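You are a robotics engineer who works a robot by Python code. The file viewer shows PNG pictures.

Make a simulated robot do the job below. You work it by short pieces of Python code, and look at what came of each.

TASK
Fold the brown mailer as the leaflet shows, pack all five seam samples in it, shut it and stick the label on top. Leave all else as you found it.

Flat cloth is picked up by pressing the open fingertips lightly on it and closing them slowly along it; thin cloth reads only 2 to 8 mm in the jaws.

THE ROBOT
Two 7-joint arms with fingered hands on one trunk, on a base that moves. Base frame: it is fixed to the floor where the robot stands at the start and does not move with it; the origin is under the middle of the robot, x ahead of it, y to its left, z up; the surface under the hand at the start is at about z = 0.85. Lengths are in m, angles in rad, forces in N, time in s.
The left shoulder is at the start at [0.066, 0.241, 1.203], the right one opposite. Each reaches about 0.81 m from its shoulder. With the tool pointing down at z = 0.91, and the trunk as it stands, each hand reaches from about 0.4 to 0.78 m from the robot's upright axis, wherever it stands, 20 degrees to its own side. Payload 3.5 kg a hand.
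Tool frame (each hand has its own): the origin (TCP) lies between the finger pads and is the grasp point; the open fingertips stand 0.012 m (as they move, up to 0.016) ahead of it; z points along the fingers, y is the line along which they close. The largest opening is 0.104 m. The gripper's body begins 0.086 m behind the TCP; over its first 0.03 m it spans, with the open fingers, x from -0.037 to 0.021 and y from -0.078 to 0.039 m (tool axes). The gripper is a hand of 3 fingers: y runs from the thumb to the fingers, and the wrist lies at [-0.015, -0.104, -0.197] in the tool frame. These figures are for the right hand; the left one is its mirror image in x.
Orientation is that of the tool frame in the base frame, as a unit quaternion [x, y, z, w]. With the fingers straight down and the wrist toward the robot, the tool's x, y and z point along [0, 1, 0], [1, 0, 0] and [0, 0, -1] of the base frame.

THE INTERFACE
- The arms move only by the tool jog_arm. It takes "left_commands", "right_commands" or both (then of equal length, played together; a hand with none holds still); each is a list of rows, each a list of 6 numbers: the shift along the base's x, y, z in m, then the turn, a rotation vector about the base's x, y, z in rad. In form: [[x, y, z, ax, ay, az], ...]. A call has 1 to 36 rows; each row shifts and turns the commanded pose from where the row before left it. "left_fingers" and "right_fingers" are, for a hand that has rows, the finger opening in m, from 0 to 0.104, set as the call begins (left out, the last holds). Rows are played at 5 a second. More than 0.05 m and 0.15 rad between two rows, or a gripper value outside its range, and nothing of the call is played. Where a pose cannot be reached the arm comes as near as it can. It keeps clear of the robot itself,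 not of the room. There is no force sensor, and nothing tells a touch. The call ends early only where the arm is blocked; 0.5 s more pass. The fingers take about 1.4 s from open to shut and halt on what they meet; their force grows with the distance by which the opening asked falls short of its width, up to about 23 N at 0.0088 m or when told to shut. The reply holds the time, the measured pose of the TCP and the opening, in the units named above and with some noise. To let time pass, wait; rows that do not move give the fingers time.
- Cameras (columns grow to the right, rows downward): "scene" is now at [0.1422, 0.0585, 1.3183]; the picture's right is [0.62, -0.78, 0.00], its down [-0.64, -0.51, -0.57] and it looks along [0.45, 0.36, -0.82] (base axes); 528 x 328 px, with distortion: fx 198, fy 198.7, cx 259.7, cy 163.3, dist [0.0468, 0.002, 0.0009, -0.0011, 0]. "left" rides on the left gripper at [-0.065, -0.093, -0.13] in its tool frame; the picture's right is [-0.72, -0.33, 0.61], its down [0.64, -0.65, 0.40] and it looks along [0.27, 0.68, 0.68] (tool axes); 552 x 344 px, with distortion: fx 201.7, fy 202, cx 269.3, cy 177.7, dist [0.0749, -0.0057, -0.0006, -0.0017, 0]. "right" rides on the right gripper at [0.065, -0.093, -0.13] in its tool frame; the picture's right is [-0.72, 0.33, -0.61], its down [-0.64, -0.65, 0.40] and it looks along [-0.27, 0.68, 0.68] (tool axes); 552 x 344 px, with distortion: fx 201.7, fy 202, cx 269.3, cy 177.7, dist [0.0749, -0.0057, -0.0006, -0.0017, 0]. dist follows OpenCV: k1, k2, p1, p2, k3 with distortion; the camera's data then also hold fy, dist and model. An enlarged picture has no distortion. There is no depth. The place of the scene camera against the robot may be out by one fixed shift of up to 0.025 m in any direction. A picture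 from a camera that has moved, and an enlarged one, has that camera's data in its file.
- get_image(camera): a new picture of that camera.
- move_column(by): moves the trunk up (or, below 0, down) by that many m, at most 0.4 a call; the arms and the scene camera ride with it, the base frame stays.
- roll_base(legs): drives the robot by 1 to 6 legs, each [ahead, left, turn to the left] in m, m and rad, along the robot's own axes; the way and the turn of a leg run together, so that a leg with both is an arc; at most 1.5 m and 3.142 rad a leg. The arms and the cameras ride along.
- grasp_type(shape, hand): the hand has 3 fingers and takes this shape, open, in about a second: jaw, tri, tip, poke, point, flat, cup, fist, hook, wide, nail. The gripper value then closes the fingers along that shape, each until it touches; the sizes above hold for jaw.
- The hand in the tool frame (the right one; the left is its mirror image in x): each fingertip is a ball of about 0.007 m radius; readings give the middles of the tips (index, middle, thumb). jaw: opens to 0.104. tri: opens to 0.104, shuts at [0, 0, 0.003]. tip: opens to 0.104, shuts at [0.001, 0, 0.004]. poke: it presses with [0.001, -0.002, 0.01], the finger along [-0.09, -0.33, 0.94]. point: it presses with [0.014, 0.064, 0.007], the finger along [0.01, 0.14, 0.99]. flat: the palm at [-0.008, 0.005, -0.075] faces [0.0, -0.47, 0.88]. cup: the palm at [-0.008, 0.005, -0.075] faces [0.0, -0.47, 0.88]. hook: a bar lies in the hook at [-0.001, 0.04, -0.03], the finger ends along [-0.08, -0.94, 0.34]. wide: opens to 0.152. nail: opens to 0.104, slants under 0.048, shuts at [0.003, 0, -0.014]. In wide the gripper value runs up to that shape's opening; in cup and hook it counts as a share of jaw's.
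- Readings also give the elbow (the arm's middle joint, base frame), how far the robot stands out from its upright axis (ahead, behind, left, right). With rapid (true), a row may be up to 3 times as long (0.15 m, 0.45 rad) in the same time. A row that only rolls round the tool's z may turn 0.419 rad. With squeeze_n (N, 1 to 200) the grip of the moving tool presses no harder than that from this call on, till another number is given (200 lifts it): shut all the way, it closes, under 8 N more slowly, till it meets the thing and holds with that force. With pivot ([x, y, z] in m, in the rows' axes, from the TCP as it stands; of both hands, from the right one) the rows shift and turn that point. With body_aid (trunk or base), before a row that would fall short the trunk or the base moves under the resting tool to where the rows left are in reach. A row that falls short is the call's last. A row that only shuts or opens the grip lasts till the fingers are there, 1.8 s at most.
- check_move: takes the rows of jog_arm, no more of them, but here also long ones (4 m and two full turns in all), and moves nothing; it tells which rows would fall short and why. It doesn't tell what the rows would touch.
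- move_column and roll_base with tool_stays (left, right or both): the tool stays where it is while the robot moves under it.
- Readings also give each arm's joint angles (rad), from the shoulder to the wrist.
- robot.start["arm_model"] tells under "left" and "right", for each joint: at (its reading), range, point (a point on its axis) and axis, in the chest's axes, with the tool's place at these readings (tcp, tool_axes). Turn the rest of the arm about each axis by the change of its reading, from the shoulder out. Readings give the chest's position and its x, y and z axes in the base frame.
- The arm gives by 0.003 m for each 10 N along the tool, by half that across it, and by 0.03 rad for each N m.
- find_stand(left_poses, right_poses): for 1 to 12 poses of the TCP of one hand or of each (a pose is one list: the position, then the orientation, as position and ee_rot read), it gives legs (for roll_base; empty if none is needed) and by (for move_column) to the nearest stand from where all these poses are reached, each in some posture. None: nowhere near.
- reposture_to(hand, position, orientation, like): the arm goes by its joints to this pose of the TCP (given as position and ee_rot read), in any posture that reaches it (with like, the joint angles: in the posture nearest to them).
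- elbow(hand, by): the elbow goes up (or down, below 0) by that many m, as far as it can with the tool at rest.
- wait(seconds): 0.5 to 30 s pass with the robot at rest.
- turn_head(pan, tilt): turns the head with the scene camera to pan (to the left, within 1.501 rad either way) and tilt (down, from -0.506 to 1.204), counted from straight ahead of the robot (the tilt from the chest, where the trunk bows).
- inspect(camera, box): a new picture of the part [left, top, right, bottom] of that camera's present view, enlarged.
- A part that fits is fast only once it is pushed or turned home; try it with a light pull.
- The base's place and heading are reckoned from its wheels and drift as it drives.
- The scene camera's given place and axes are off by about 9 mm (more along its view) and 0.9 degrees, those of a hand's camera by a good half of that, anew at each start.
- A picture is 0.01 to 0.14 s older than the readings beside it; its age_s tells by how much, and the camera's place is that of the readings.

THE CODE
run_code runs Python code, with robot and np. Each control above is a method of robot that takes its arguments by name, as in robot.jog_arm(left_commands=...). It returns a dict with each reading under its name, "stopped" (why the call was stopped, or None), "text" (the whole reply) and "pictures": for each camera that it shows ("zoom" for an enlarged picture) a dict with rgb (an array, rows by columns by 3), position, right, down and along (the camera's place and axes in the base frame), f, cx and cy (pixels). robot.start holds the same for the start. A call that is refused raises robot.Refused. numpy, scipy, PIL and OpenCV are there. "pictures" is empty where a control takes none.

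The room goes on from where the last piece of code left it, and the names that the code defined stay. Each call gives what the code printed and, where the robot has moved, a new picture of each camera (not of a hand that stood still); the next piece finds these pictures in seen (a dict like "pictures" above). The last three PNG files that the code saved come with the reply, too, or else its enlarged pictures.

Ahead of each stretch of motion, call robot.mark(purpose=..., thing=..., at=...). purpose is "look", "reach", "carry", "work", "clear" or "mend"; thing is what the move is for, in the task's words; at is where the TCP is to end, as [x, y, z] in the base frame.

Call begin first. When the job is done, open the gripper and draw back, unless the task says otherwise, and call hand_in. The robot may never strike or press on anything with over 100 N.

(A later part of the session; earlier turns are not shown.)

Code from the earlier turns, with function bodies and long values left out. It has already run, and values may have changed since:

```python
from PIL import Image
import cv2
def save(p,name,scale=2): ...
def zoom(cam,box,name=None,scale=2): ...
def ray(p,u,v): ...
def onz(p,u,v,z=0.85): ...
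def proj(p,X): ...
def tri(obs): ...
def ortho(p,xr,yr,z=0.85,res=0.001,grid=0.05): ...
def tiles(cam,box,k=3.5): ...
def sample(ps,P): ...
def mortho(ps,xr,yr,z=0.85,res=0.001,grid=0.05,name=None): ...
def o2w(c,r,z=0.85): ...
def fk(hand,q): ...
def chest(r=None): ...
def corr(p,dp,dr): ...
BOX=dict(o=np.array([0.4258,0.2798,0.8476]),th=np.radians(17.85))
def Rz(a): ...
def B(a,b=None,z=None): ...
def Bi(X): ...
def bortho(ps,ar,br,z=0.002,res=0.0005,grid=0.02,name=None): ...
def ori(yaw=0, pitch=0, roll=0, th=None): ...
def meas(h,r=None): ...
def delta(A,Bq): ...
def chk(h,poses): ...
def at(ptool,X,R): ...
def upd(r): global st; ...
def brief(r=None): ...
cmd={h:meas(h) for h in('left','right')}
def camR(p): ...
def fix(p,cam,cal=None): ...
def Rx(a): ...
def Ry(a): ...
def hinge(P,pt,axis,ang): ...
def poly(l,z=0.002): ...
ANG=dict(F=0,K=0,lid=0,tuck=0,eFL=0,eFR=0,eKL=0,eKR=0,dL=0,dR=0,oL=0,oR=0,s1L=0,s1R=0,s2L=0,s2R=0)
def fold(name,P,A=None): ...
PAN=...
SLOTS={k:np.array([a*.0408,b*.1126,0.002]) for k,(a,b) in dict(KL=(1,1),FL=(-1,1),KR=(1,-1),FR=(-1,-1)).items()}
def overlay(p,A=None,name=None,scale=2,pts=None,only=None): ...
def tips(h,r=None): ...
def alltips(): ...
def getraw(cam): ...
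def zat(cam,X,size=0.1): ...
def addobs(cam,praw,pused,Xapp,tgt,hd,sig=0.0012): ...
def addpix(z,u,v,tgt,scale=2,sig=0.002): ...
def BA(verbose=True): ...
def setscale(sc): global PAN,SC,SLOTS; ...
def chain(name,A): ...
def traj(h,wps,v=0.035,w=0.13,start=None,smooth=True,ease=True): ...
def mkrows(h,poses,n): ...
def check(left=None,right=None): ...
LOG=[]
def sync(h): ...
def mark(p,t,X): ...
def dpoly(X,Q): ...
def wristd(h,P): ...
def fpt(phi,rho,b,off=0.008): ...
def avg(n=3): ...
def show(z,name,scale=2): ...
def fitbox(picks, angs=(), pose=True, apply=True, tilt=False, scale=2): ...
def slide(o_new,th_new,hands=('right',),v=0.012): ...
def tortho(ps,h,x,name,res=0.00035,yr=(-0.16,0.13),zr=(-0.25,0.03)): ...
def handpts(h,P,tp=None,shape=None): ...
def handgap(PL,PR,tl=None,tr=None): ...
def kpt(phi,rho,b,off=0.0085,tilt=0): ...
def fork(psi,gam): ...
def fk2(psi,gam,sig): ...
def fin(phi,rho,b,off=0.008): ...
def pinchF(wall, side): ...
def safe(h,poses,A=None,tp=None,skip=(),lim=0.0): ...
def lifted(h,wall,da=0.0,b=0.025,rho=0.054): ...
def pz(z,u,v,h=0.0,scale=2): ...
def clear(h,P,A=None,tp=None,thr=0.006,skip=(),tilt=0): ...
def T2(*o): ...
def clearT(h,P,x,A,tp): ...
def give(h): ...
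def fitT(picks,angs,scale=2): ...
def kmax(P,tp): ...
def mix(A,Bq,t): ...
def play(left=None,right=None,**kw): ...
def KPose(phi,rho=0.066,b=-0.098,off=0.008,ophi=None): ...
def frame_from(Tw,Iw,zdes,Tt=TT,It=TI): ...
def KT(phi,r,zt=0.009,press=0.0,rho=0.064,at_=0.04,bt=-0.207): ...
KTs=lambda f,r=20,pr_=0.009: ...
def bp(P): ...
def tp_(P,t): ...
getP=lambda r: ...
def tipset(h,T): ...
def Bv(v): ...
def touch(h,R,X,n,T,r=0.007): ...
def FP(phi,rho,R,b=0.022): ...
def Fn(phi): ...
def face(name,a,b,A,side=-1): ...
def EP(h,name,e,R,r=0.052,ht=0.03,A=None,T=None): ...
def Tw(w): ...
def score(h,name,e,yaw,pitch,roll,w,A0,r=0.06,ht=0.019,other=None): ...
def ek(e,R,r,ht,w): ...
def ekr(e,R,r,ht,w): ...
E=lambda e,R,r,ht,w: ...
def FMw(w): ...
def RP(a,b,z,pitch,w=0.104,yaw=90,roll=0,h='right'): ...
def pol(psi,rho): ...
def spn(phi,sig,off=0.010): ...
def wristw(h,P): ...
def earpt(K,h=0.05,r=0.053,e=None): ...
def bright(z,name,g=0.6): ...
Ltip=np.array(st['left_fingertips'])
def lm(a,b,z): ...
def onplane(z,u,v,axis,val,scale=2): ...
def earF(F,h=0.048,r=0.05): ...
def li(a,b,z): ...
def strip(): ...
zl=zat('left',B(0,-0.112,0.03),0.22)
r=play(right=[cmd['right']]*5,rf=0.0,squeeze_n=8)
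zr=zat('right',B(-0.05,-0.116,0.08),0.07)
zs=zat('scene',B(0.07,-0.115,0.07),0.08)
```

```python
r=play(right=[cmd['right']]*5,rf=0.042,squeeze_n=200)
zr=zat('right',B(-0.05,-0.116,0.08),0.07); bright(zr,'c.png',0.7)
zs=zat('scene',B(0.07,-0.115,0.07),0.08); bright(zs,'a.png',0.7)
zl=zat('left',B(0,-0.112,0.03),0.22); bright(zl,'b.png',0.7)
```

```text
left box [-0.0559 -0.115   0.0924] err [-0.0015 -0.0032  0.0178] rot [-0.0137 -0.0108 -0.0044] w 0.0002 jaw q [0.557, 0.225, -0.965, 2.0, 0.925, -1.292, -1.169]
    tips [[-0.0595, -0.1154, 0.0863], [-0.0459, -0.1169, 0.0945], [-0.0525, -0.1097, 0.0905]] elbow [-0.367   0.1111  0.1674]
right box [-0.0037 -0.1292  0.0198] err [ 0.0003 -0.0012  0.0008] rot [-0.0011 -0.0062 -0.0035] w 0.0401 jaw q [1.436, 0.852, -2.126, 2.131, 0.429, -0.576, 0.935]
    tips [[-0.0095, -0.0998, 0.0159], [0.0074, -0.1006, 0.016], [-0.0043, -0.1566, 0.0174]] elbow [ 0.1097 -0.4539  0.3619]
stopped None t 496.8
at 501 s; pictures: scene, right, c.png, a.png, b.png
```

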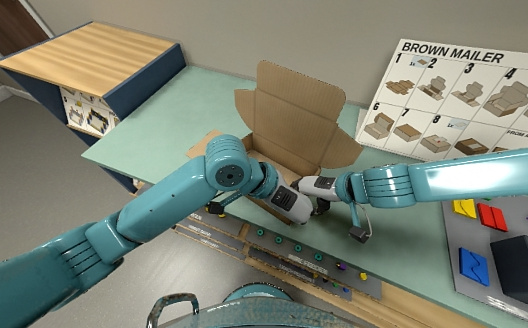

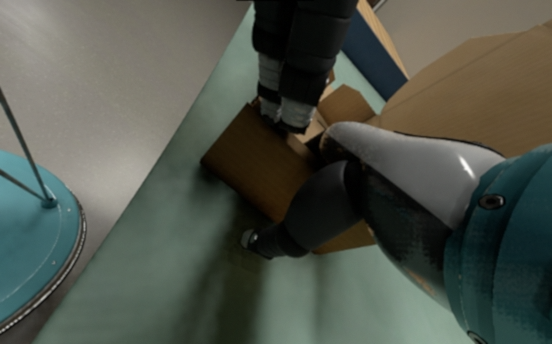

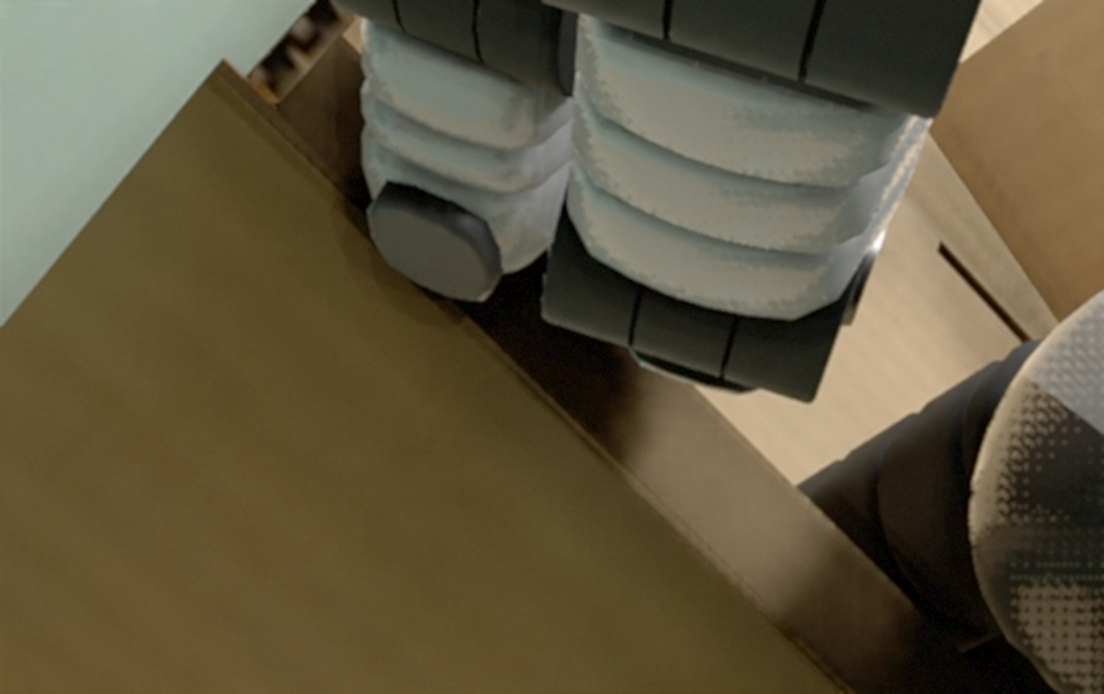

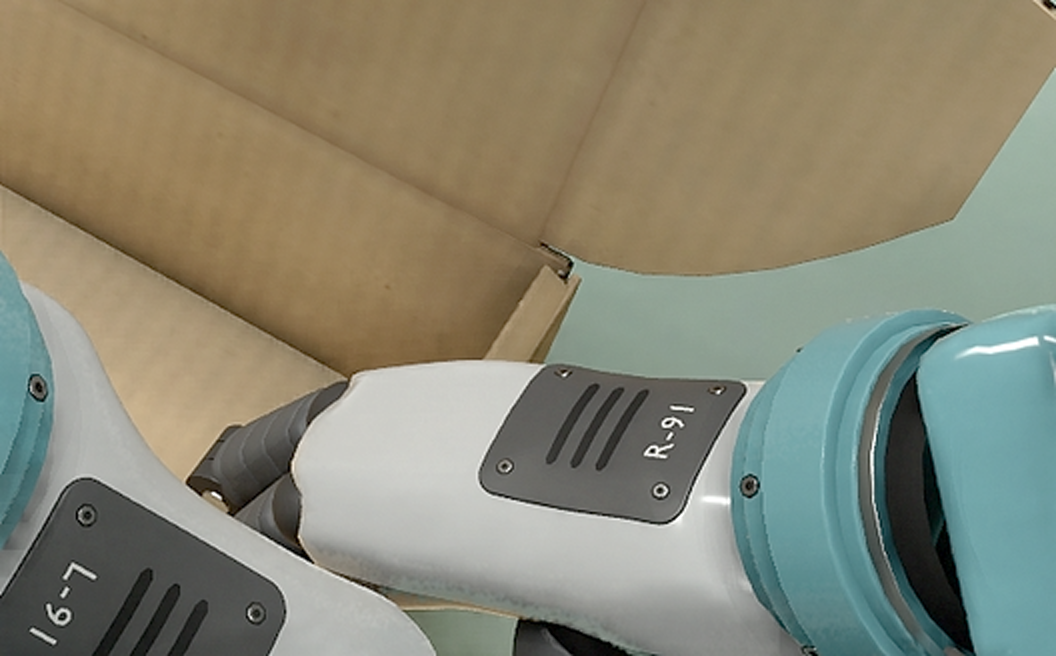

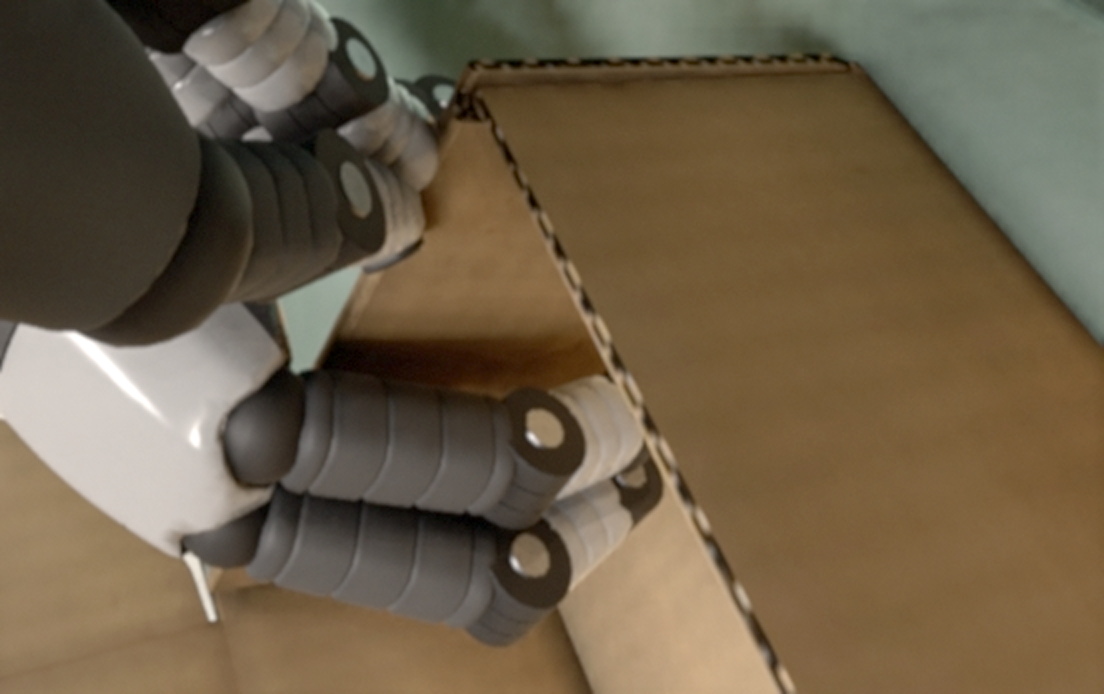

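```python
wps=[(B(-0.058,-0.113,0.105),ori(-90,0,29)),(B(-0.055,-0.06,0.125),ori(-90,0,24)),(B(-0.035,0.115,0.11),ori(-88,0,10))]
PL=traj('left',wps,v=[0.015,0.03,0.035])
print(len(PL)); ok=check(left=PL)
print([clear('left',P,thr=0.004) for P in PL[3:]])
print(min(handgap(P,cmd['right']) for P in PL))
if ok:
    mark('clear','right side wall of the mailer',wps[-1][0])
    r=play(left=PL)
    zl=zat('left',B(0,-0.112,0.02),0.2); bright(zl,'b.png',0.7)
    z1=zat('left',B(-0.04,-0.112,0.004),0.06); bright(z1,'a.png',0.6)
    z2=zat('left',B(0.04,-0.112,0.004),0.06); bright(z2,'c.png',0.6)
```

```text
10
left: every row is in reach
[{}, {}, {}, {}, {}, {}, {}]
(0.017, 'finger', 'palm')
left box [-0.0368  0.116   0.1121] err [-0.0018  0.001   0.0021] rot [-0.0052 -0.002  -0.0054] w 0.0002 jaw q [0.929, 0.363, -0.726, 1.386, 1.431, -1.655, -1.491]
    tips [[-0.0419, 0.1112, 0.1066], [-0.0255, 0.1138, 0.1117], [-0.034, 0.1177, 0.1106]] elbow [-0.3322  0.1963  0.2514]
right box [-0.0031 -0.1297  0.0192] err [ 0.0009 -0.0017  0.0002] rot [-0.0034 -0.0045 -0.0035] w 0.0434 jaw q [1.436, 0.853, -2.126, 2.131, 0.429, -0.578, 0.935]
    tips [[-0.0094, -0.1008, 0.0147], [0.0079, -0.1012, 0.0154], [-0.0033, -0.1594, 0.0168]] elbow [ 0.1097 -0.4539  0.3619]
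stopped None t 506.1
at 511 s; pictures: scene, left, b.png, a.png, c.png
```

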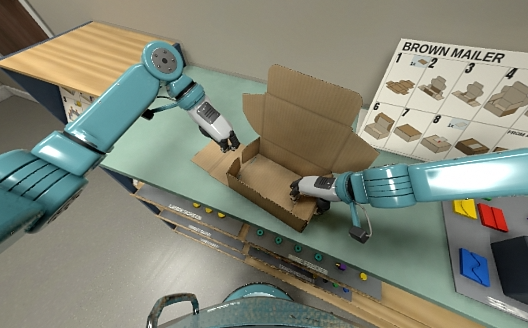

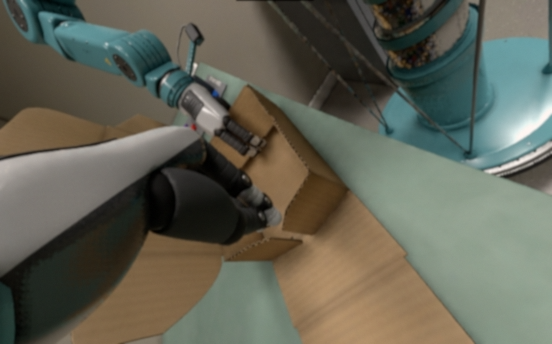

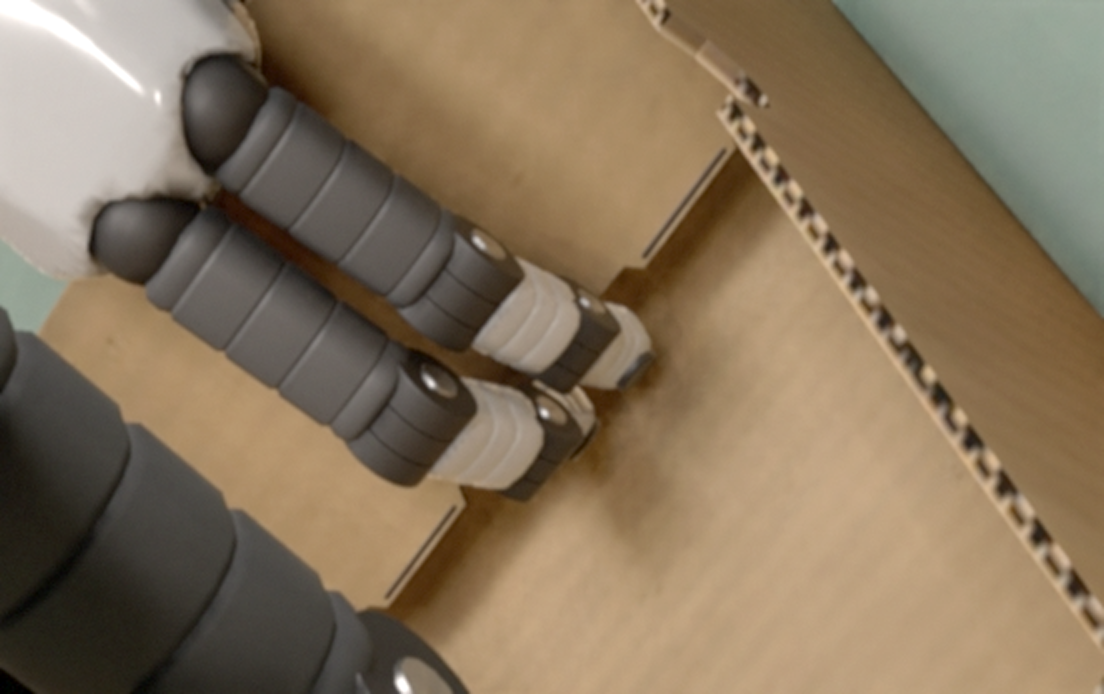

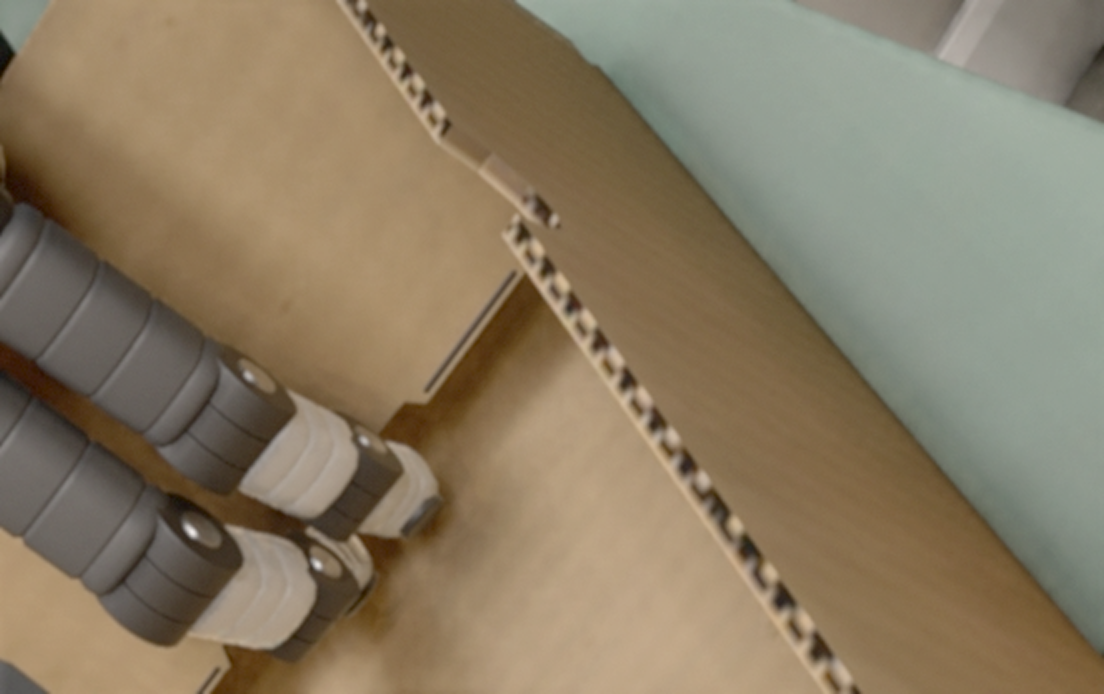

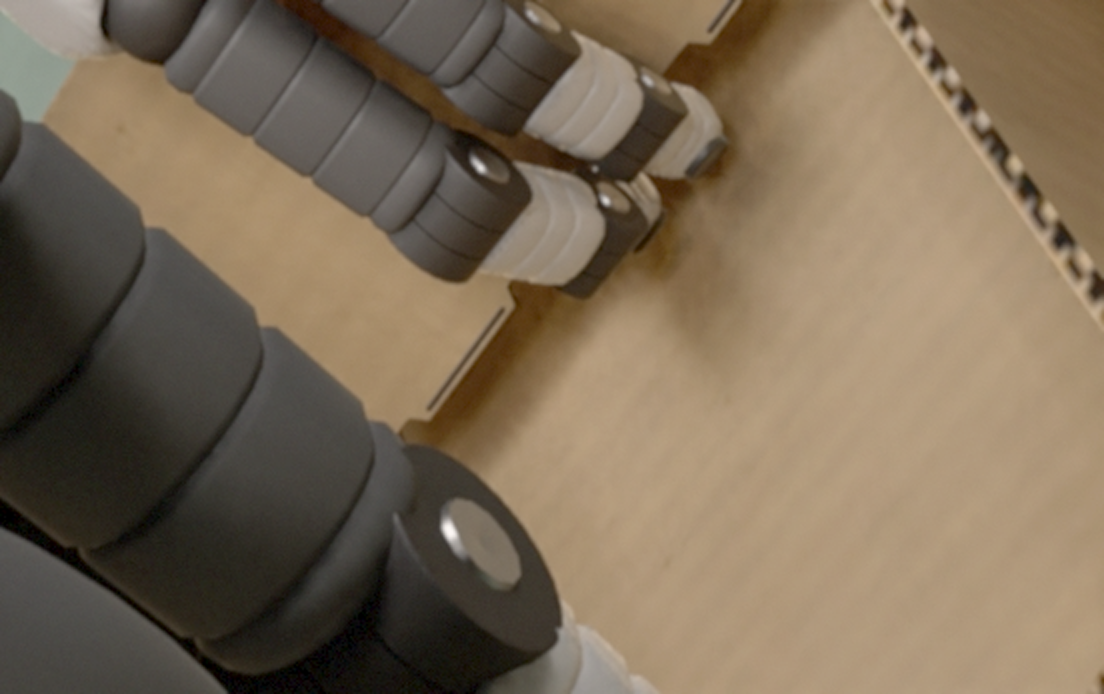

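```python
for nm,(u,v) in dict(f1=(645,268),f2=(735,149),k1=(388,608),k2=(466,505),bot=(625,268),mk1=(645,256),mk2=(725,149)).items():
    print(nm,[onplane(zl,u,v,1,b).tolist() for b in(-0.104,-0.1075,-0.111)])
print(Bi(zl['position']))
zs=zat('scene',B(-0.07,-0.115,0.06),0.08); bright(zs,'a.png',0.6)
zr=zat('right',B(-0.06,-0.116,0.075),0.06); bright(zr,'c.png',0.6)
z3=zat('left',B(-0.06,-0.112,0.07),0.06); bright(z3,'b.png',0.6)
print(SLOTS)
print(PAN)
```

```text
f1 [[-0.0248, -0.104, 0.0217], [-0.0236, -0.1075, 0.0193], [-0.0224, -0.111, 0.017]]
f2 [[-0.0504, -0.104, 0.0223], [-0.0495, -0.1075, 0.02], [-0.0486, -0.111, 0.0177]]
k1 [[0.0576, -0.104, 0.0196], [0.0597, -0.1075, 0.0173], [0.0619, -0.111, 0.0149]]
k2 [[0.031, -0.104, 0.0203], [0.0329, -0.1075, 0.0179], [0.0347, -0.111, 0.0156]]
bot [[-0.0231, -0.104, 0.0249], [-0.0218, -0.1075, 0.0226], [-0.0206, -0.111, 0.0203]]
mk1 [[-0.0267, -0.104, 0.0232], [-0.0255, -0.1075, 0.0209], [-0.0243, -0.111, 0.0186]]
mk2 [[-0.0495, -0.104, 0.0238], [-0.0486, -0.1075, 0.0215], [-0.0477, -0.111, 0.0192]]
[-0.1308  0.2035  0.2265]
{'KL': array([0.0404, 0.1114, 0.002 ]), 'FL': array([-0.0404,  0.1114,  0.002 ]), 'KR': array([ 0.0404, -0.1114,  0.002 ]), 'FR': array([-0.0404, -0.1114,  0.002 ])}
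{'base': array([[-0.0766, -0.1187,  0.002 ],
       [ 0.0766, -0.1187,  0.002 ],
       [ 0.0766,  0.1187,  0.002 ],
       [-0.0766,  0.1187,  0.002 ]]), 'F': array([[-0.0766, -0.1152,  0.002 ],
       [-0.1538, -0.1152,  0.002 ],
       [-0.1538, -0.0109,  0.002 ],
       [-0.1434,  0.    ,  0.002 ],
       [-0.1538,  0.0109,  0.002 ],
       [-0.1538,  0.1152,  0.002 ],
       [-0.0766,  0.1152,  0.002 ]]), 'K': array([[ 0.0766, -0.1152,  0.002 ],
       [ 0.1538, -0.1152,  0.002 ],
       [ 0.1538,  0.1152,  0.002 ],
       [ 0.0766,  0.1152,  0.002 ]]), 'lid': array([[ 0.1538, -0.1068,  0.002 ],
       [ 0.3021, -0.1068,  0.002 ],
       [ 0.3021,  0.1068,  0.002 ],
       [ 0.1538,  0.1068,  0.002 ]]), 'tuck': array([[ 0.3021, -0.1024,  0.002 ],
       [ 0.356 , -0.1024,  0.002 ],
       [ 0.3679, -0.0959,  0.002 ],
       [ 0.3738, -0.0841,  0.002 ],
       [ 0.3738,  0.0841,  0.002 ],
       [ 0.3679,  0.0959,  0.002 ],
       [ 0.356 ,  0.1024,  0.002 ],
       [ 0.3021,  0.1024,  0.002 ]]), 'eFL': array([[-0.0796,  0.1152,  0.002 ],
       [-0.0796,  0.183 ,  0.002 ],
       [-0.0831,  0.1869,  0.002 ],
       [-0.1365,  0.1869,  0.002 ],
       [-0.1488,  0.1622,  0.002 ],
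       [-0.1518,  0.1152,  0.002 ]]), 'eKL': array([[0.0796, 0.1152, 0.002 ],
       [0.0796, 0.183 , 0.002 ],
       [0.0831, 0.1869, 0.002 ],
       [0.1365, 0.1869, 0.002 ],
       [0.1488, 0.1622, 0.002 ],
       [0.1518, 0.1152, 0.002 ]]), 'dL': array([[0.1563, 0.1068, 0.002 ],
       [0.1592, 0.1197, 0.002 ],
       [0.1701, 0.1375, 0.002 ],
       [0.1909, 0.1563, 0.002 ],
       [0.2186, 0.1751, 0.002 ],
       [0.271 , 0.1751, 0.002 ],
       [0.2957, 0.1068, 0.002 ]]), 'oL': array([[-0.0776,  0.1187,  0.002 ],
       [-0.0776,  0.1968,  0.002 ],
       [ 0.0776,  0.1968,  0.002 ],
       [ 0.0776,  0.1187,  0.002 ]]), 'iL': array([[-0.0737,  0.2027,  0.002 ],
       [-0.0707,  0.2784,  0.002 ],
       [-0.0544,  0.2784,  0.002 ],
       [-0.0534,  0.2814,  0.002 ],
       [-0.0267,  0.2814,  0.002 ],
       [-0.0257,  0.2784,  0.002 ],
       [ 0.0257,  0.2784,  0.002 ],
       [ 0.0267,  0.2814,  0.002 ],
       [ 0.0534,  0.2814,  0.002 ],
       [ 0.0544,  0.2784,  0.002 ],
       [ 0.0707,  0.2784,  0.002 ],
       [ 0.0737,  0.2027,  0.002 ]]), 'eFR': array([[-0.0796, -0.1152,  0.002 ],
       [-0.0796, -0.183 ,  0.002 ],
       [-0.0831, -0.1869,  0.002 ],
       [-0.1365, -0.1869,  0.002 ],
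       [-0.1488, -0.1622,  0.002 ],
       [-0.1518, -0.1152,  0.002 ]]), 'eKR': array([[ 0.0796, -0.1152,  0.002 ],
       [ 0.0796, -0.183 ,  0.002 ],
       [ 0.0831, -0.1869,  0.002 ],
       [ 0.1365, -0.1869,  0.002 ],
       [ 0.1488, -0.1622,  0.002 ],
       [ 0.1518, -0.1152,  0.002 ]]), 'dR': array([[ 0.1563, -0.1068,  0.002 ],
       [ 0.1592, -0.1197,  0.002 ],
       [ 0.1701, -0.1375,  0.002 ],
       [ 0.1909, -0.1563,  0.002 ],
       [ 0.2186, -0.1751,  0.002 ],
       [ 0.271 , -0.1751,  0.002 ],
       [ 0.2957, -0.1068,  0.002 ]]), 'oR': array([[-0.0776, -0.1187,  0.002 ],
       [-0.0776, -0.1968,  0.002 ],
       [ 0.0776, -0.1968,  0.002 ],
       [ 0.0776, -0.1187,  0.002 ]]), 'iR': array([[-0.0737, -0.2027,  0.002 ],
       [-0.0707, -0.2784,  0.002 ],
       [-0.0544, -0.2784,  0.002 ],
       [-0.0534, -0.2814,  0.002 ],
       [-0.0267, -0.2814,  0.002 ],
       [-0.0257, -0.2784,  0.002 ],
       [ 0.0257, -0.2784,  0.002 ],
       [ 0.0267, -0.2814,  0.002 ],
       [ 0.0534, -0.2814,  0.002 ],
       [ 0.0544, -0.2784,  0.002 ],
       [ 0.0707, -0.2784,  0.002 ],
       [ 0.0737, -0.2027,  0.002 ]])}
at 516 s; pictures: a.png, c.png, b.png
```

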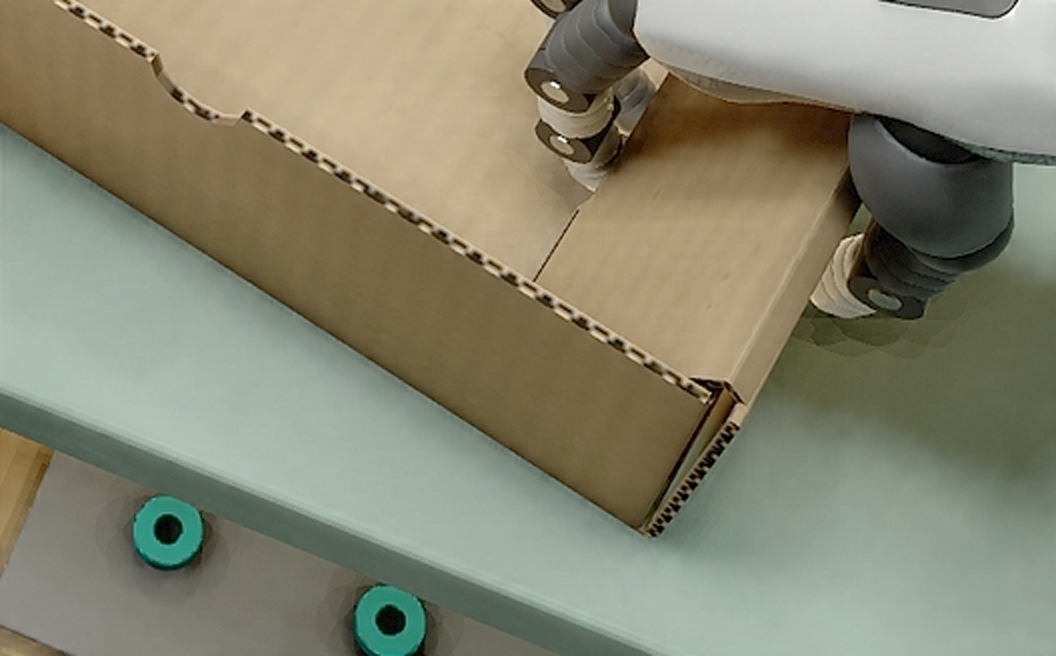

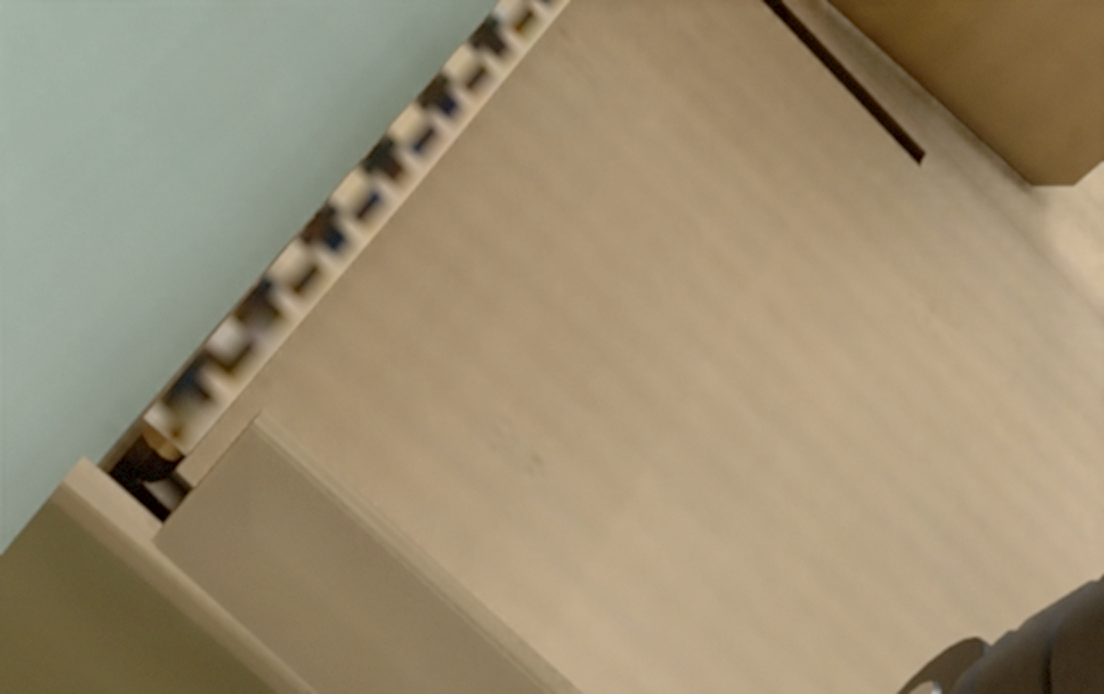

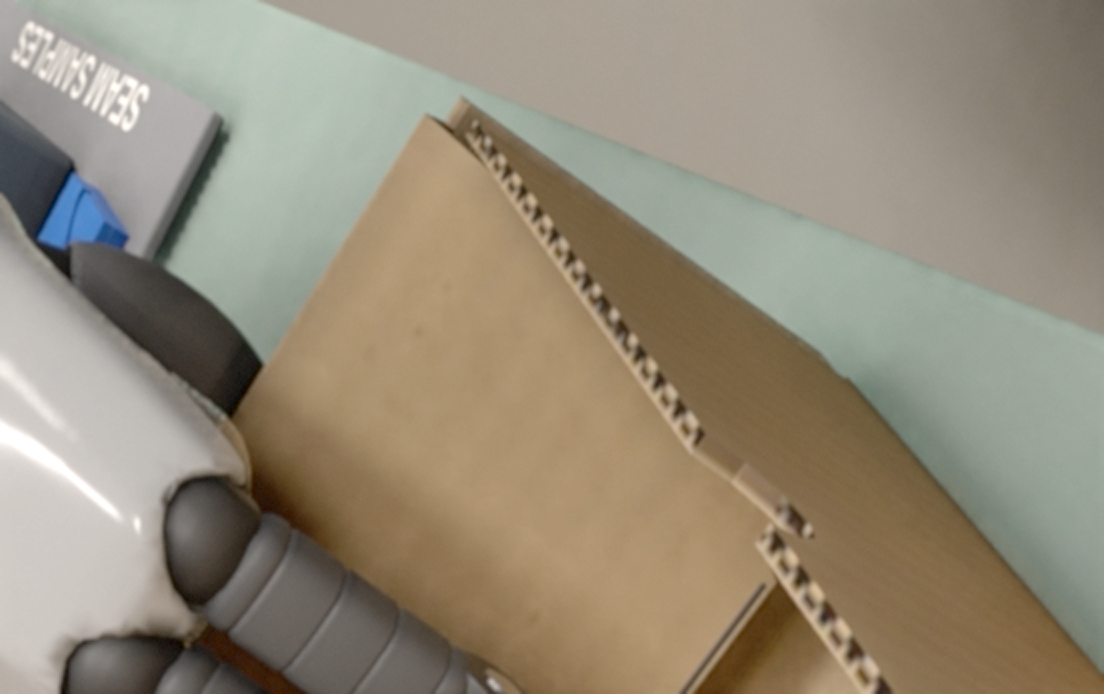

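```python
import re,ast
def pl(t):
    d={}
    for l in t.split('\n'):
        if ': ' in l:
            k,v=l.split(': ',1)
            try: d[k]=ast.literal_eval(v)
            except: d[k]=v
    return d
for t in LOG[-14:]:
    d=pl(t); ex=[l for l in t.split('\n') if l.split(':')[0] not in pl(LOG[-1])]
    print(d['clock'],'L',Bi(np.array(d['left_position'])).round(4),Bi(tips('left',d))[0].round(4),'R',Bi(np.array(d['right_position'])).round(4),d['right_width'],Bi(tips('right',d)).round(4)[:,1:].tolist(),ex)
zs=zat('scene',B(0,-0.02,0.05),0.42); show(zs,'a.png')
```

```text
457.1 L [-0.036   0.1239  0.0549] [-0.0389  0.1187  0.0502] R [-0.0131 -0.1103  0.0265] 0.0443 [[-0.0767, 0.0226], [-0.0768, 0.0223], [-0.1352, 0.0242]] ["right joints allow a turn about the tool's z of: [2.269, -0.349]"]
459.0 L [-0.0276  0.1219  0.0487] [-0.0336  0.1155  0.0444] R [-0.0133 -0.1103  0.0266] 0.0385 [[-0.083, 0.0227], [-0.0827, 0.0227], [-0.1363, 0.0236]] []
460.6 L [-0.0281  0.1222  0.0486] [-0.0331  0.1161  0.0434] R [-0.0033 -0.1258  0.028 ] 0.0364 [[-0.0992, 0.024], [-0.0998, 0.0237], [-0.1518, 0.025]] ["right joints allow a turn about the tool's z of: [2.269, -0.349]"]
464.1 L [-0.0281  0.122   0.0484] [-0.0332  0.1159  0.0432] R [-0.0033 -0.1283  0.0269] 0.018 [[-0.1078, 0.0243], [-0.1059, 0.024], [-0.1268, 0.0284]] ["right joints allow a turn about the tool's z of: [2.269, -0.349]"]
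465.1 L [-0.0282  0.123   0.0486] [-0.0333  0.1169  0.0434] R [-0.0035 -0.1284  0.0241] 0.0179 [[-0.1079, 0.0211], [-0.1063, 0.0219], [-0.1269, 0.0256]] ["right joints allow a turn about the tool's z of: [2.269, -0.349]"]
466.1 L [-0.0318  0.1235  0.0887] [-0.0361  0.1056  0.0842] R [-0.0021 -0.1251  0.0232] 0.0183 [[-0.1045, 0.0202], [-0.103, 0.0209], [-0.1236, 0.0247]] []
468.4 L [-0.0597 -0.1122  0.104 ] [-0.0632 -0.1153  0.0978] R [-0.0023 -0.125   0.0231] 0.0181 [[-0.1045, 0.02], [-0.1029, 0.0208], [-0.1234, 0.0245]] []
470.1 L [-0.0565 -0.1137  0.0921] [-0.0603 -0.1161  0.0854] R [-0.0024 -0.1251  0.0231] 0.0181 [[-0.105, 0.0201], [-0.1031, 0.0208], [-0.1236, 0.0245]] []
475.8 L [-0.0565 -0.114   0.092 ] [-0.0603 -0.1164  0.0853] R [-0.0021 -0.1252  0.0233] 0.0178 [[-0.1047, 0.0202], [-0.1031, 0.0211], [-0.1236, 0.0247]] []
477.7 L [-0.056  -0.1145  0.0926] [-0.0588 -0.1154  0.0859] R [-0.0022 -0.1252  0.0233] 0.0174 [[-0.1048, 0.0202], [-0.1031, 0.0211], [-0.1236, 0.0247]] []
479.5 L [-0.056  -0.1148  0.0924] [-0.0596 -0.1152  0.0863] R [-0.0024 -0.1253  0.0234] 0.0172 [[-0.1043, 0.0208], [-0.1031, 0.0212], [-0.1237, 0.0248]] []
488.3 L [-0.056  -0.1148  0.0924] [-0.0595 -0.1152  0.0863] R [-0.0038 -0.1268  0.0231] 0.0151 [[-0.1053, 0.0195], [-0.1046, 0.0206], [-0.1263, 0.0219]] ["right joints allow a turn about the tool's z of: [1.222, -0.349]"]
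496.8 L [-0.0559 -0.115   0.0924] [-0.0595 -0.1154  0.0863] R [-0.0037 -0.1292  0.0198] 0.0401 [[-0.0998, 0.0159], [-0.1006, 0.016], [-0.1566, 0.0174]] ["right joints allow a turn about the tool's z of: [1.222, -0.349]"]
506.1 L [-0.0368  0.116   0.1121] [-0.0419  0.1112  0.1066] R [-0.0031 -0.1297  0.0192] 0.0434 [[-0.1008, 0.0147], [-0.1012, 0.0154], [-0.1594, 0.0168]] []
at 519 s; pictures: a.png
```

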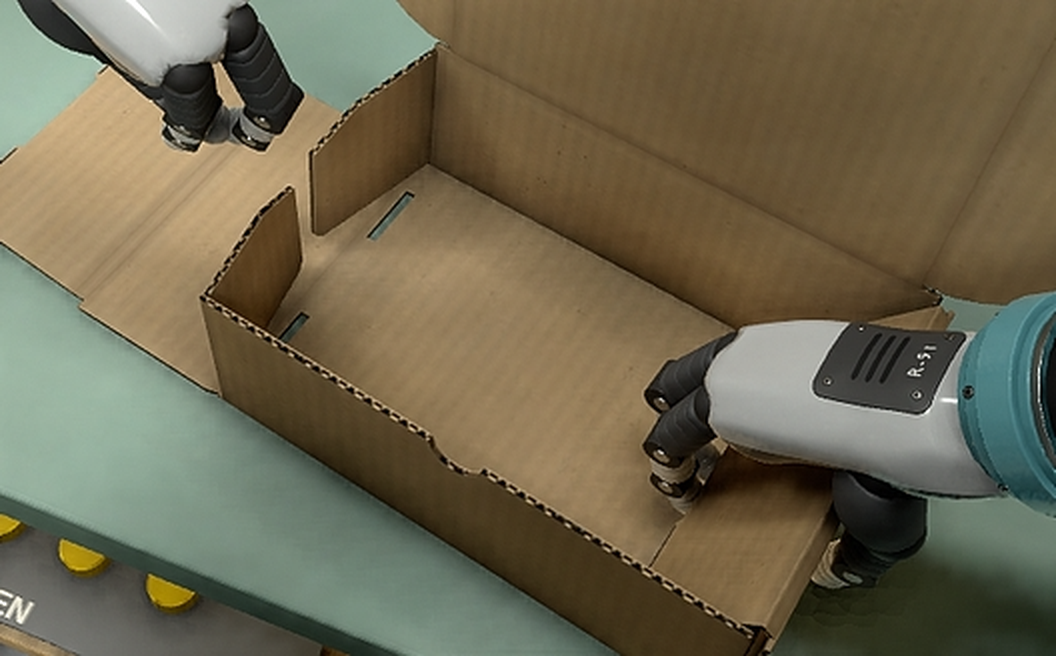

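```python
zq=zat('right',B(-0.05,-0.116,0.08),0.07)
cam=Bi(zq['position']); print(cam)
def el(z,u,v):
    o,d=ray(z,(u+.5)/2-.5,(v+.5)/2-.5); d=Rz(BOX['th']).T@d; return d
for nm,(u,v) in dict(ow=(222,60),sp_out=(280,103),ridge=(345,40),ridge2=(700,392),ridge3=(960,640),out2=(640,480),out3=(850,690),tipL=(470,300)).items():
    d=el(zq,u,v); print(nm,'elev',np.degrees(np.arctan2(-d[2],d[1])).round(2),[ (cam+d*(b-cam[1])/d[1]).round(4).tolist() for b in(-0.1194,-0.1135,-0.111)])
print(proj(zq,B(-0.0595,-0.1154,0.0863))*2)
zs2=zat('scene',B(-0.07,-0.14,0.06),0.08); bright(zs2,'b.png',0.6)
bright(zq,'c.png',0.7)
```

```text
[-0.0689 -0.2288  0.1533]
ow elev 33.99 [[-0.0764, -0.1194, 0.0796], [-0.0768, -0.1135, 0.0756], [-0.077, -0.111, 0.0739]]
sp_out elev 33.73 [[-0.0724, -0.1194, 0.0803], [-0.0726, -0.1135, 0.0764], [-0.0726, -0.111, 0.0747]]
ridge elev 31.47 [[-0.0719, -0.1194, 0.0864], [-0.0721, -0.1135, 0.0828], [-0.0721, -0.111, 0.0812]]
ridge2 elev 31.31 [[-0.043, -0.1194, 0.0868], [-0.0416, -0.1135, 0.0832], [-0.041, -0.111, 0.0817]]
ridge3 elev 30.99 [[-0.0199, -0.1194, 0.0876], [-0.0173, -0.1135, 0.0841], [-0.0162, -0.111, 0.0826]]
out2 elev 34.1 [[-0.041, -0.1194, 0.0793], [-0.0395, -0.1135, 0.0753], [-0.0388, -0.111, 0.0736]]
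out3 elev 34.15 [[-0.021, -0.1194, 0.0792], [-0.0184, -0.1135, 0.0752], [-0.0173, -0.111, 0.0735]]
tipL elev 33.89 [[-0.0564, -0.1194, 0.0799], [-0.0558, -0.1135, 0.0759], [-0.0555, -0.111, 0.0742]]
[[520.5043 168.9198]]
at 522 s; pictures: b.png, c.png
```

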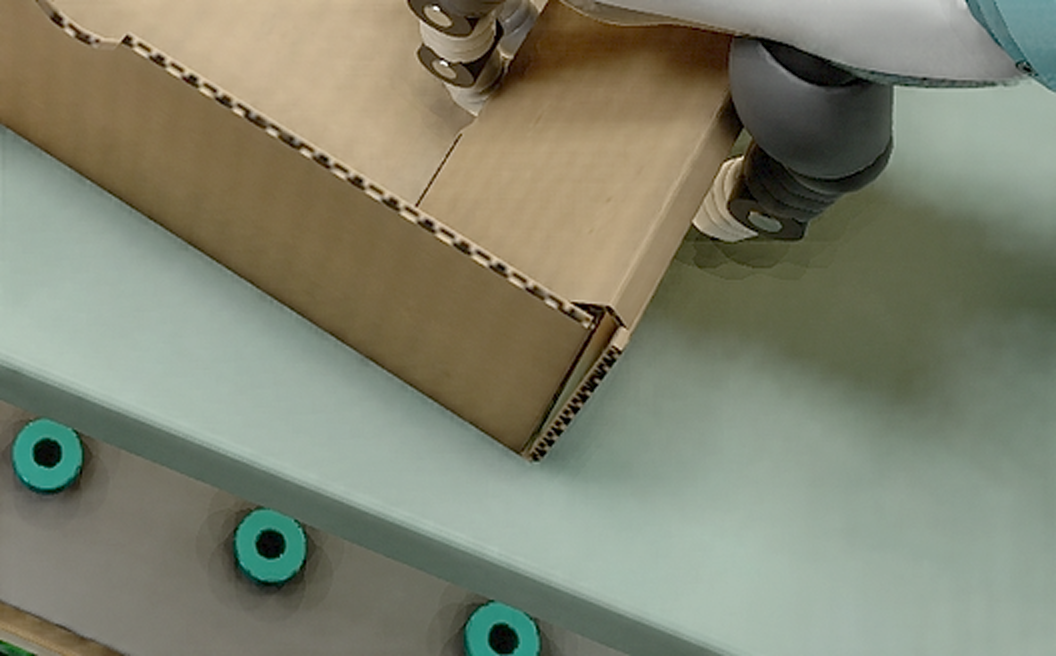

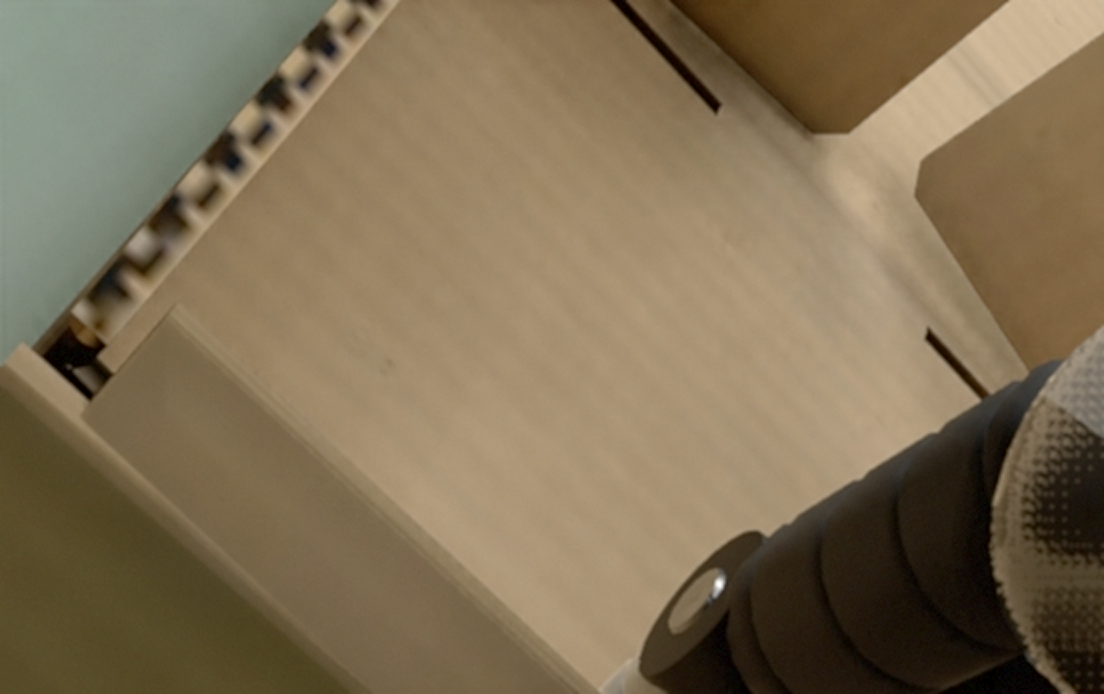

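```python
def crop(z,u,v,r=60,k=8,name='a.png',g=0.7):
    im=np.clip((z['rgb']/255.)**g*255*1.05,0,255).astype(np.uint8); im=cv2.resize(im,None,fx=2,fy=2,interpolation=cv2.INTER_CUBIC)
    u0,v0=int(max(u-r,0)),int(max(v-r,0)); c=im[v0:v0+2*r,u0:u0+2*r]; c=cv2.resize(c,None,fx=k,fy=k,interpolation=cv2.INTER_CUBIC).copy()
    for t in range(int(np.ceil(u0/20))*20,u0+2*r,20):
        x=int((t-u0+.5)*k); cv2.line(c,(x,0),(x,12),(255,0,0),1); cv2.putText(c,str(t),(x+2,22),0,0.45,(255,0,0),1)
    for t in range(int(np.ceil(v0/20))*20,v0+2*r,20):
        y=int((t-v0+.5)*k); cv2.line(c,(0,y),(12,y),(255,0,0),1); cv2.putText(c,str(t),(14,y+4),0,0.45,(255,0,0),1)
    Image.fromarray(c).save(name); return u0,v0
print(crop(zs2,600,330,r=50,k=8,name='a.png'))
print(T2((zs2,625,330),(zq,83,412)),T2((zs2,607,305),(zq,178,305)),T2((zs2,622,345),(zq,12,352)))
```

```text
(550, 280)
(array([-0.0686, -0.1539,  0.0838]), [0.0005, 0.0005]) (array([-0.0685, -0.149 ,  0.0884]), [0.0006, 0.0006]) (array([-0.0723, -0.155 ,  0.0849]), [0.0009, 0.0009])
at 522 s; pictures: a.png
```

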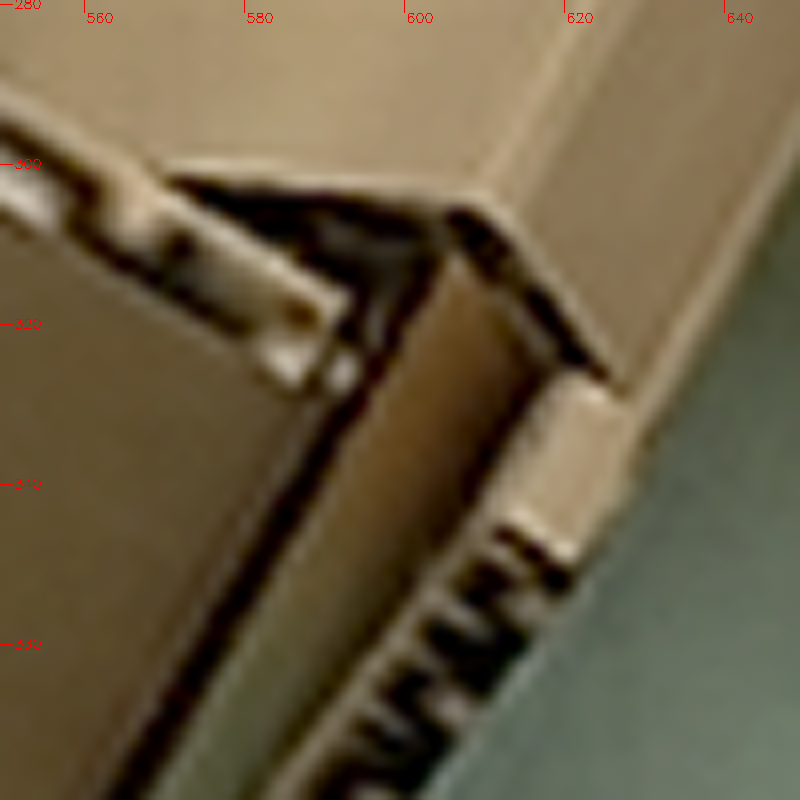

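```python
picks=[(zs,205,297,'F',-155.5,116.5),(zs,390,216,'base',40.8,112.6),(zs,440,46,'K',155.5,116.5),(zs,937,297,'K',155.5,-116.5),
       (zs2,590,320,'F',-155.5,-116.5),(zs2,536,458,'oR',-78.5,-120),(zs2,617,347,'oR',-78.5,-199),(zs,80,308,'oL',-78.5,199),(zs,221,396,'base',-77.5,118),
       (zs,290,186,'eFL',-138,189),(zs,312,153,'eKL',138,189)]
x=fitbox(picks,angs=('F','K','oR','eFL','eKL'))
print(BOX)
pk=[(zl,645,268,'iR',-27,-284.5),(zl,388,608,'iR',54,-284.5),(zl,466,505,'iR',27,-284.5),(zs2,463,133,'iR',-27,-284.5),(zs2,607,305,'iR',-74.5,-205),(zq,178,305,'iR',-74.5,-205)]
ANG['s1R']=50
x=fitbox(pk,angs=('s1R','s2R'),pose=False)
overlay(zs,name='a.png'); overlay(zl,name='b.png')
brief()
```

```text
move [ 0.0031 -0.0309] turn 2.26  {'F': 90.5, 'K': 85.8, 'oR': 88.1, 'eFL': 77.8, 'eKL': 77.5} res mm [0.4 0.9 2.1 1.6 1.5 1.1 0.1 1.2 0.5 0.7 0.3]
{'o': array([0.3971, 0.2283, 0.8514]), 'th': np.float64(-0.2501315657111007)}
move [ 38.3611 109.2261] turn None  {'s1R': 38.4, 's2R': 109.2} res mm [3.4 2.4 2.  2.9 3.5 6.6]
left box [-0.034   0.1483  0.1121] err [-0.0017  0.001   0.0021] rot [-0.0052 -0.0018 -0.0054] w 0.0002 jaw q [0.929, 0.363, -0.726, 1.386, 1.431, -1.655, -1.491]
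    tips [[-0.0394, 0.1437, 0.1066], [-0.0229, 0.1457, 0.1117], [-0.0312, 0.1499, 0.1106]] elbow [-0.326   0.2403  0.2514]
right box [-0.01   -0.0985  0.0192] err [ 0.0008 -0.0018  0.0002] rot [-0.0036 -0.0044 -0.0035] w 0.0434 jaw q [1.436, 0.853, -2.126, 2.131, 0.429, -0.578, 0.935]
    tips [[-0.0152, -0.0694, 0.0147], [0.0021, -0.0704, 0.0154], [-0.0114, -0.1282, 0.0168]] elbow [ 0.0899 -0.4269  0.3619]
stopped None t 506.1
at 522 s; pictures: a.png, b.png
```

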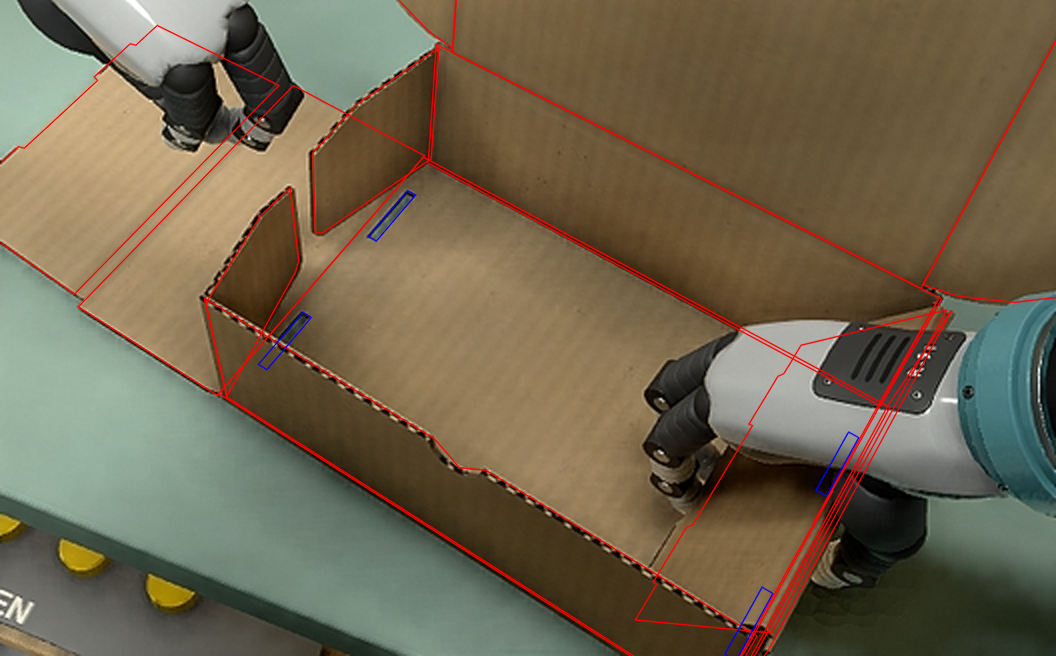

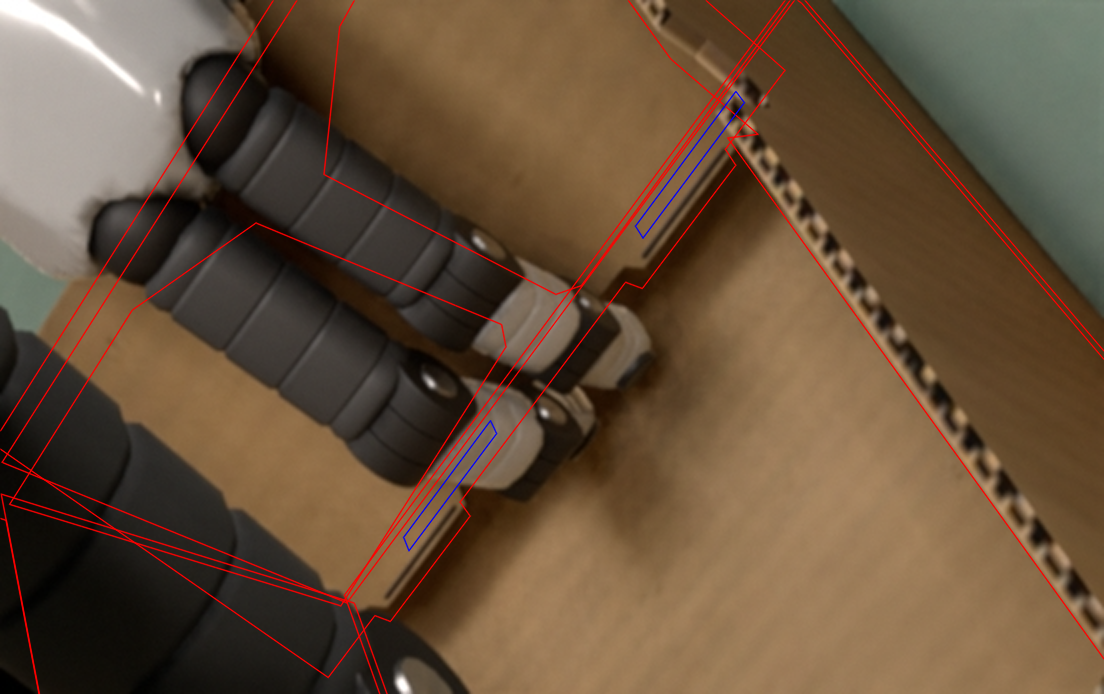

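```python
def segclear(h,P,tp,X0,X1):
    out=9
    for l,c,r in handpts(h,P,tp):
        if l=='cam': continue
        d=X1-X0; t=np.clip((c-X0)@d/(d@d),0,1); out=min(out,np.linalg.norm(X0+t*d-c)-r)
    return round(out,4)
ANG['s1R']=45; ANG['s2R']=103
for (a,b,yaw,roll) in [(0.025,0.045,-70,10),(0.025,0.045,-70,0),(0.02,0.05,-60,5),(0.02,0.05,-75,0),(0.03,0.05,-80,0),(0.01,0.05,-65,0)]:
    P=(B(a,b,0.012),ori(yaw,0,roll)); cam=P[0]+P[1]@np.array([-0.065,-0.093,-0.13])
    print((a,b,yaw,roll),Bi(cam).round(3),[segclear('left',P,Ltip,cam,B(x,-0.111,0.003)) for x in(-0.04,0.027,0.054)],clear('left',P,thr=0.008),round(wristd('left',P),3))
```

```text
(0.025, 0.045, -70, 10) [-0.088  0.103  0.129] [np.float64(0.0487), np.float64(0.036), np.float64(0.0254)] {} 0.5
(0.025, 0.045, -70, 0) [-0.068  0.11   0.142] [np.float64(0.049), np.float64(0.0365), np.float64(0.025)] {} 0.531
(0.02, 0.05, -60, 5) [-0.092  0.092  0.136] [np.float64(0.0499), np.float64(0.0428), np.float64(0.036)] {} 0.495
(0.02, 0.05, -75, 0) [-0.067  0.123  0.142] [np.float64(0.0466), np.float64(0.0292), np.float64(0.0175)] {} 0.536
(0.03, 0.05, -80, 0) [-0.05   0.13   0.142] [np.float64(0.0461), np.float64(0.0275), np.float64(0.0152)] {} 0.553
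(0.01, 0.05, -65, 0) [-0.088  0.107  0.142] [np.float64(0.0489), np.float64(0.0368), np.float64(0.0263)] {} 0.51
at 522 s; pictures: none, as the robot has not moved
```

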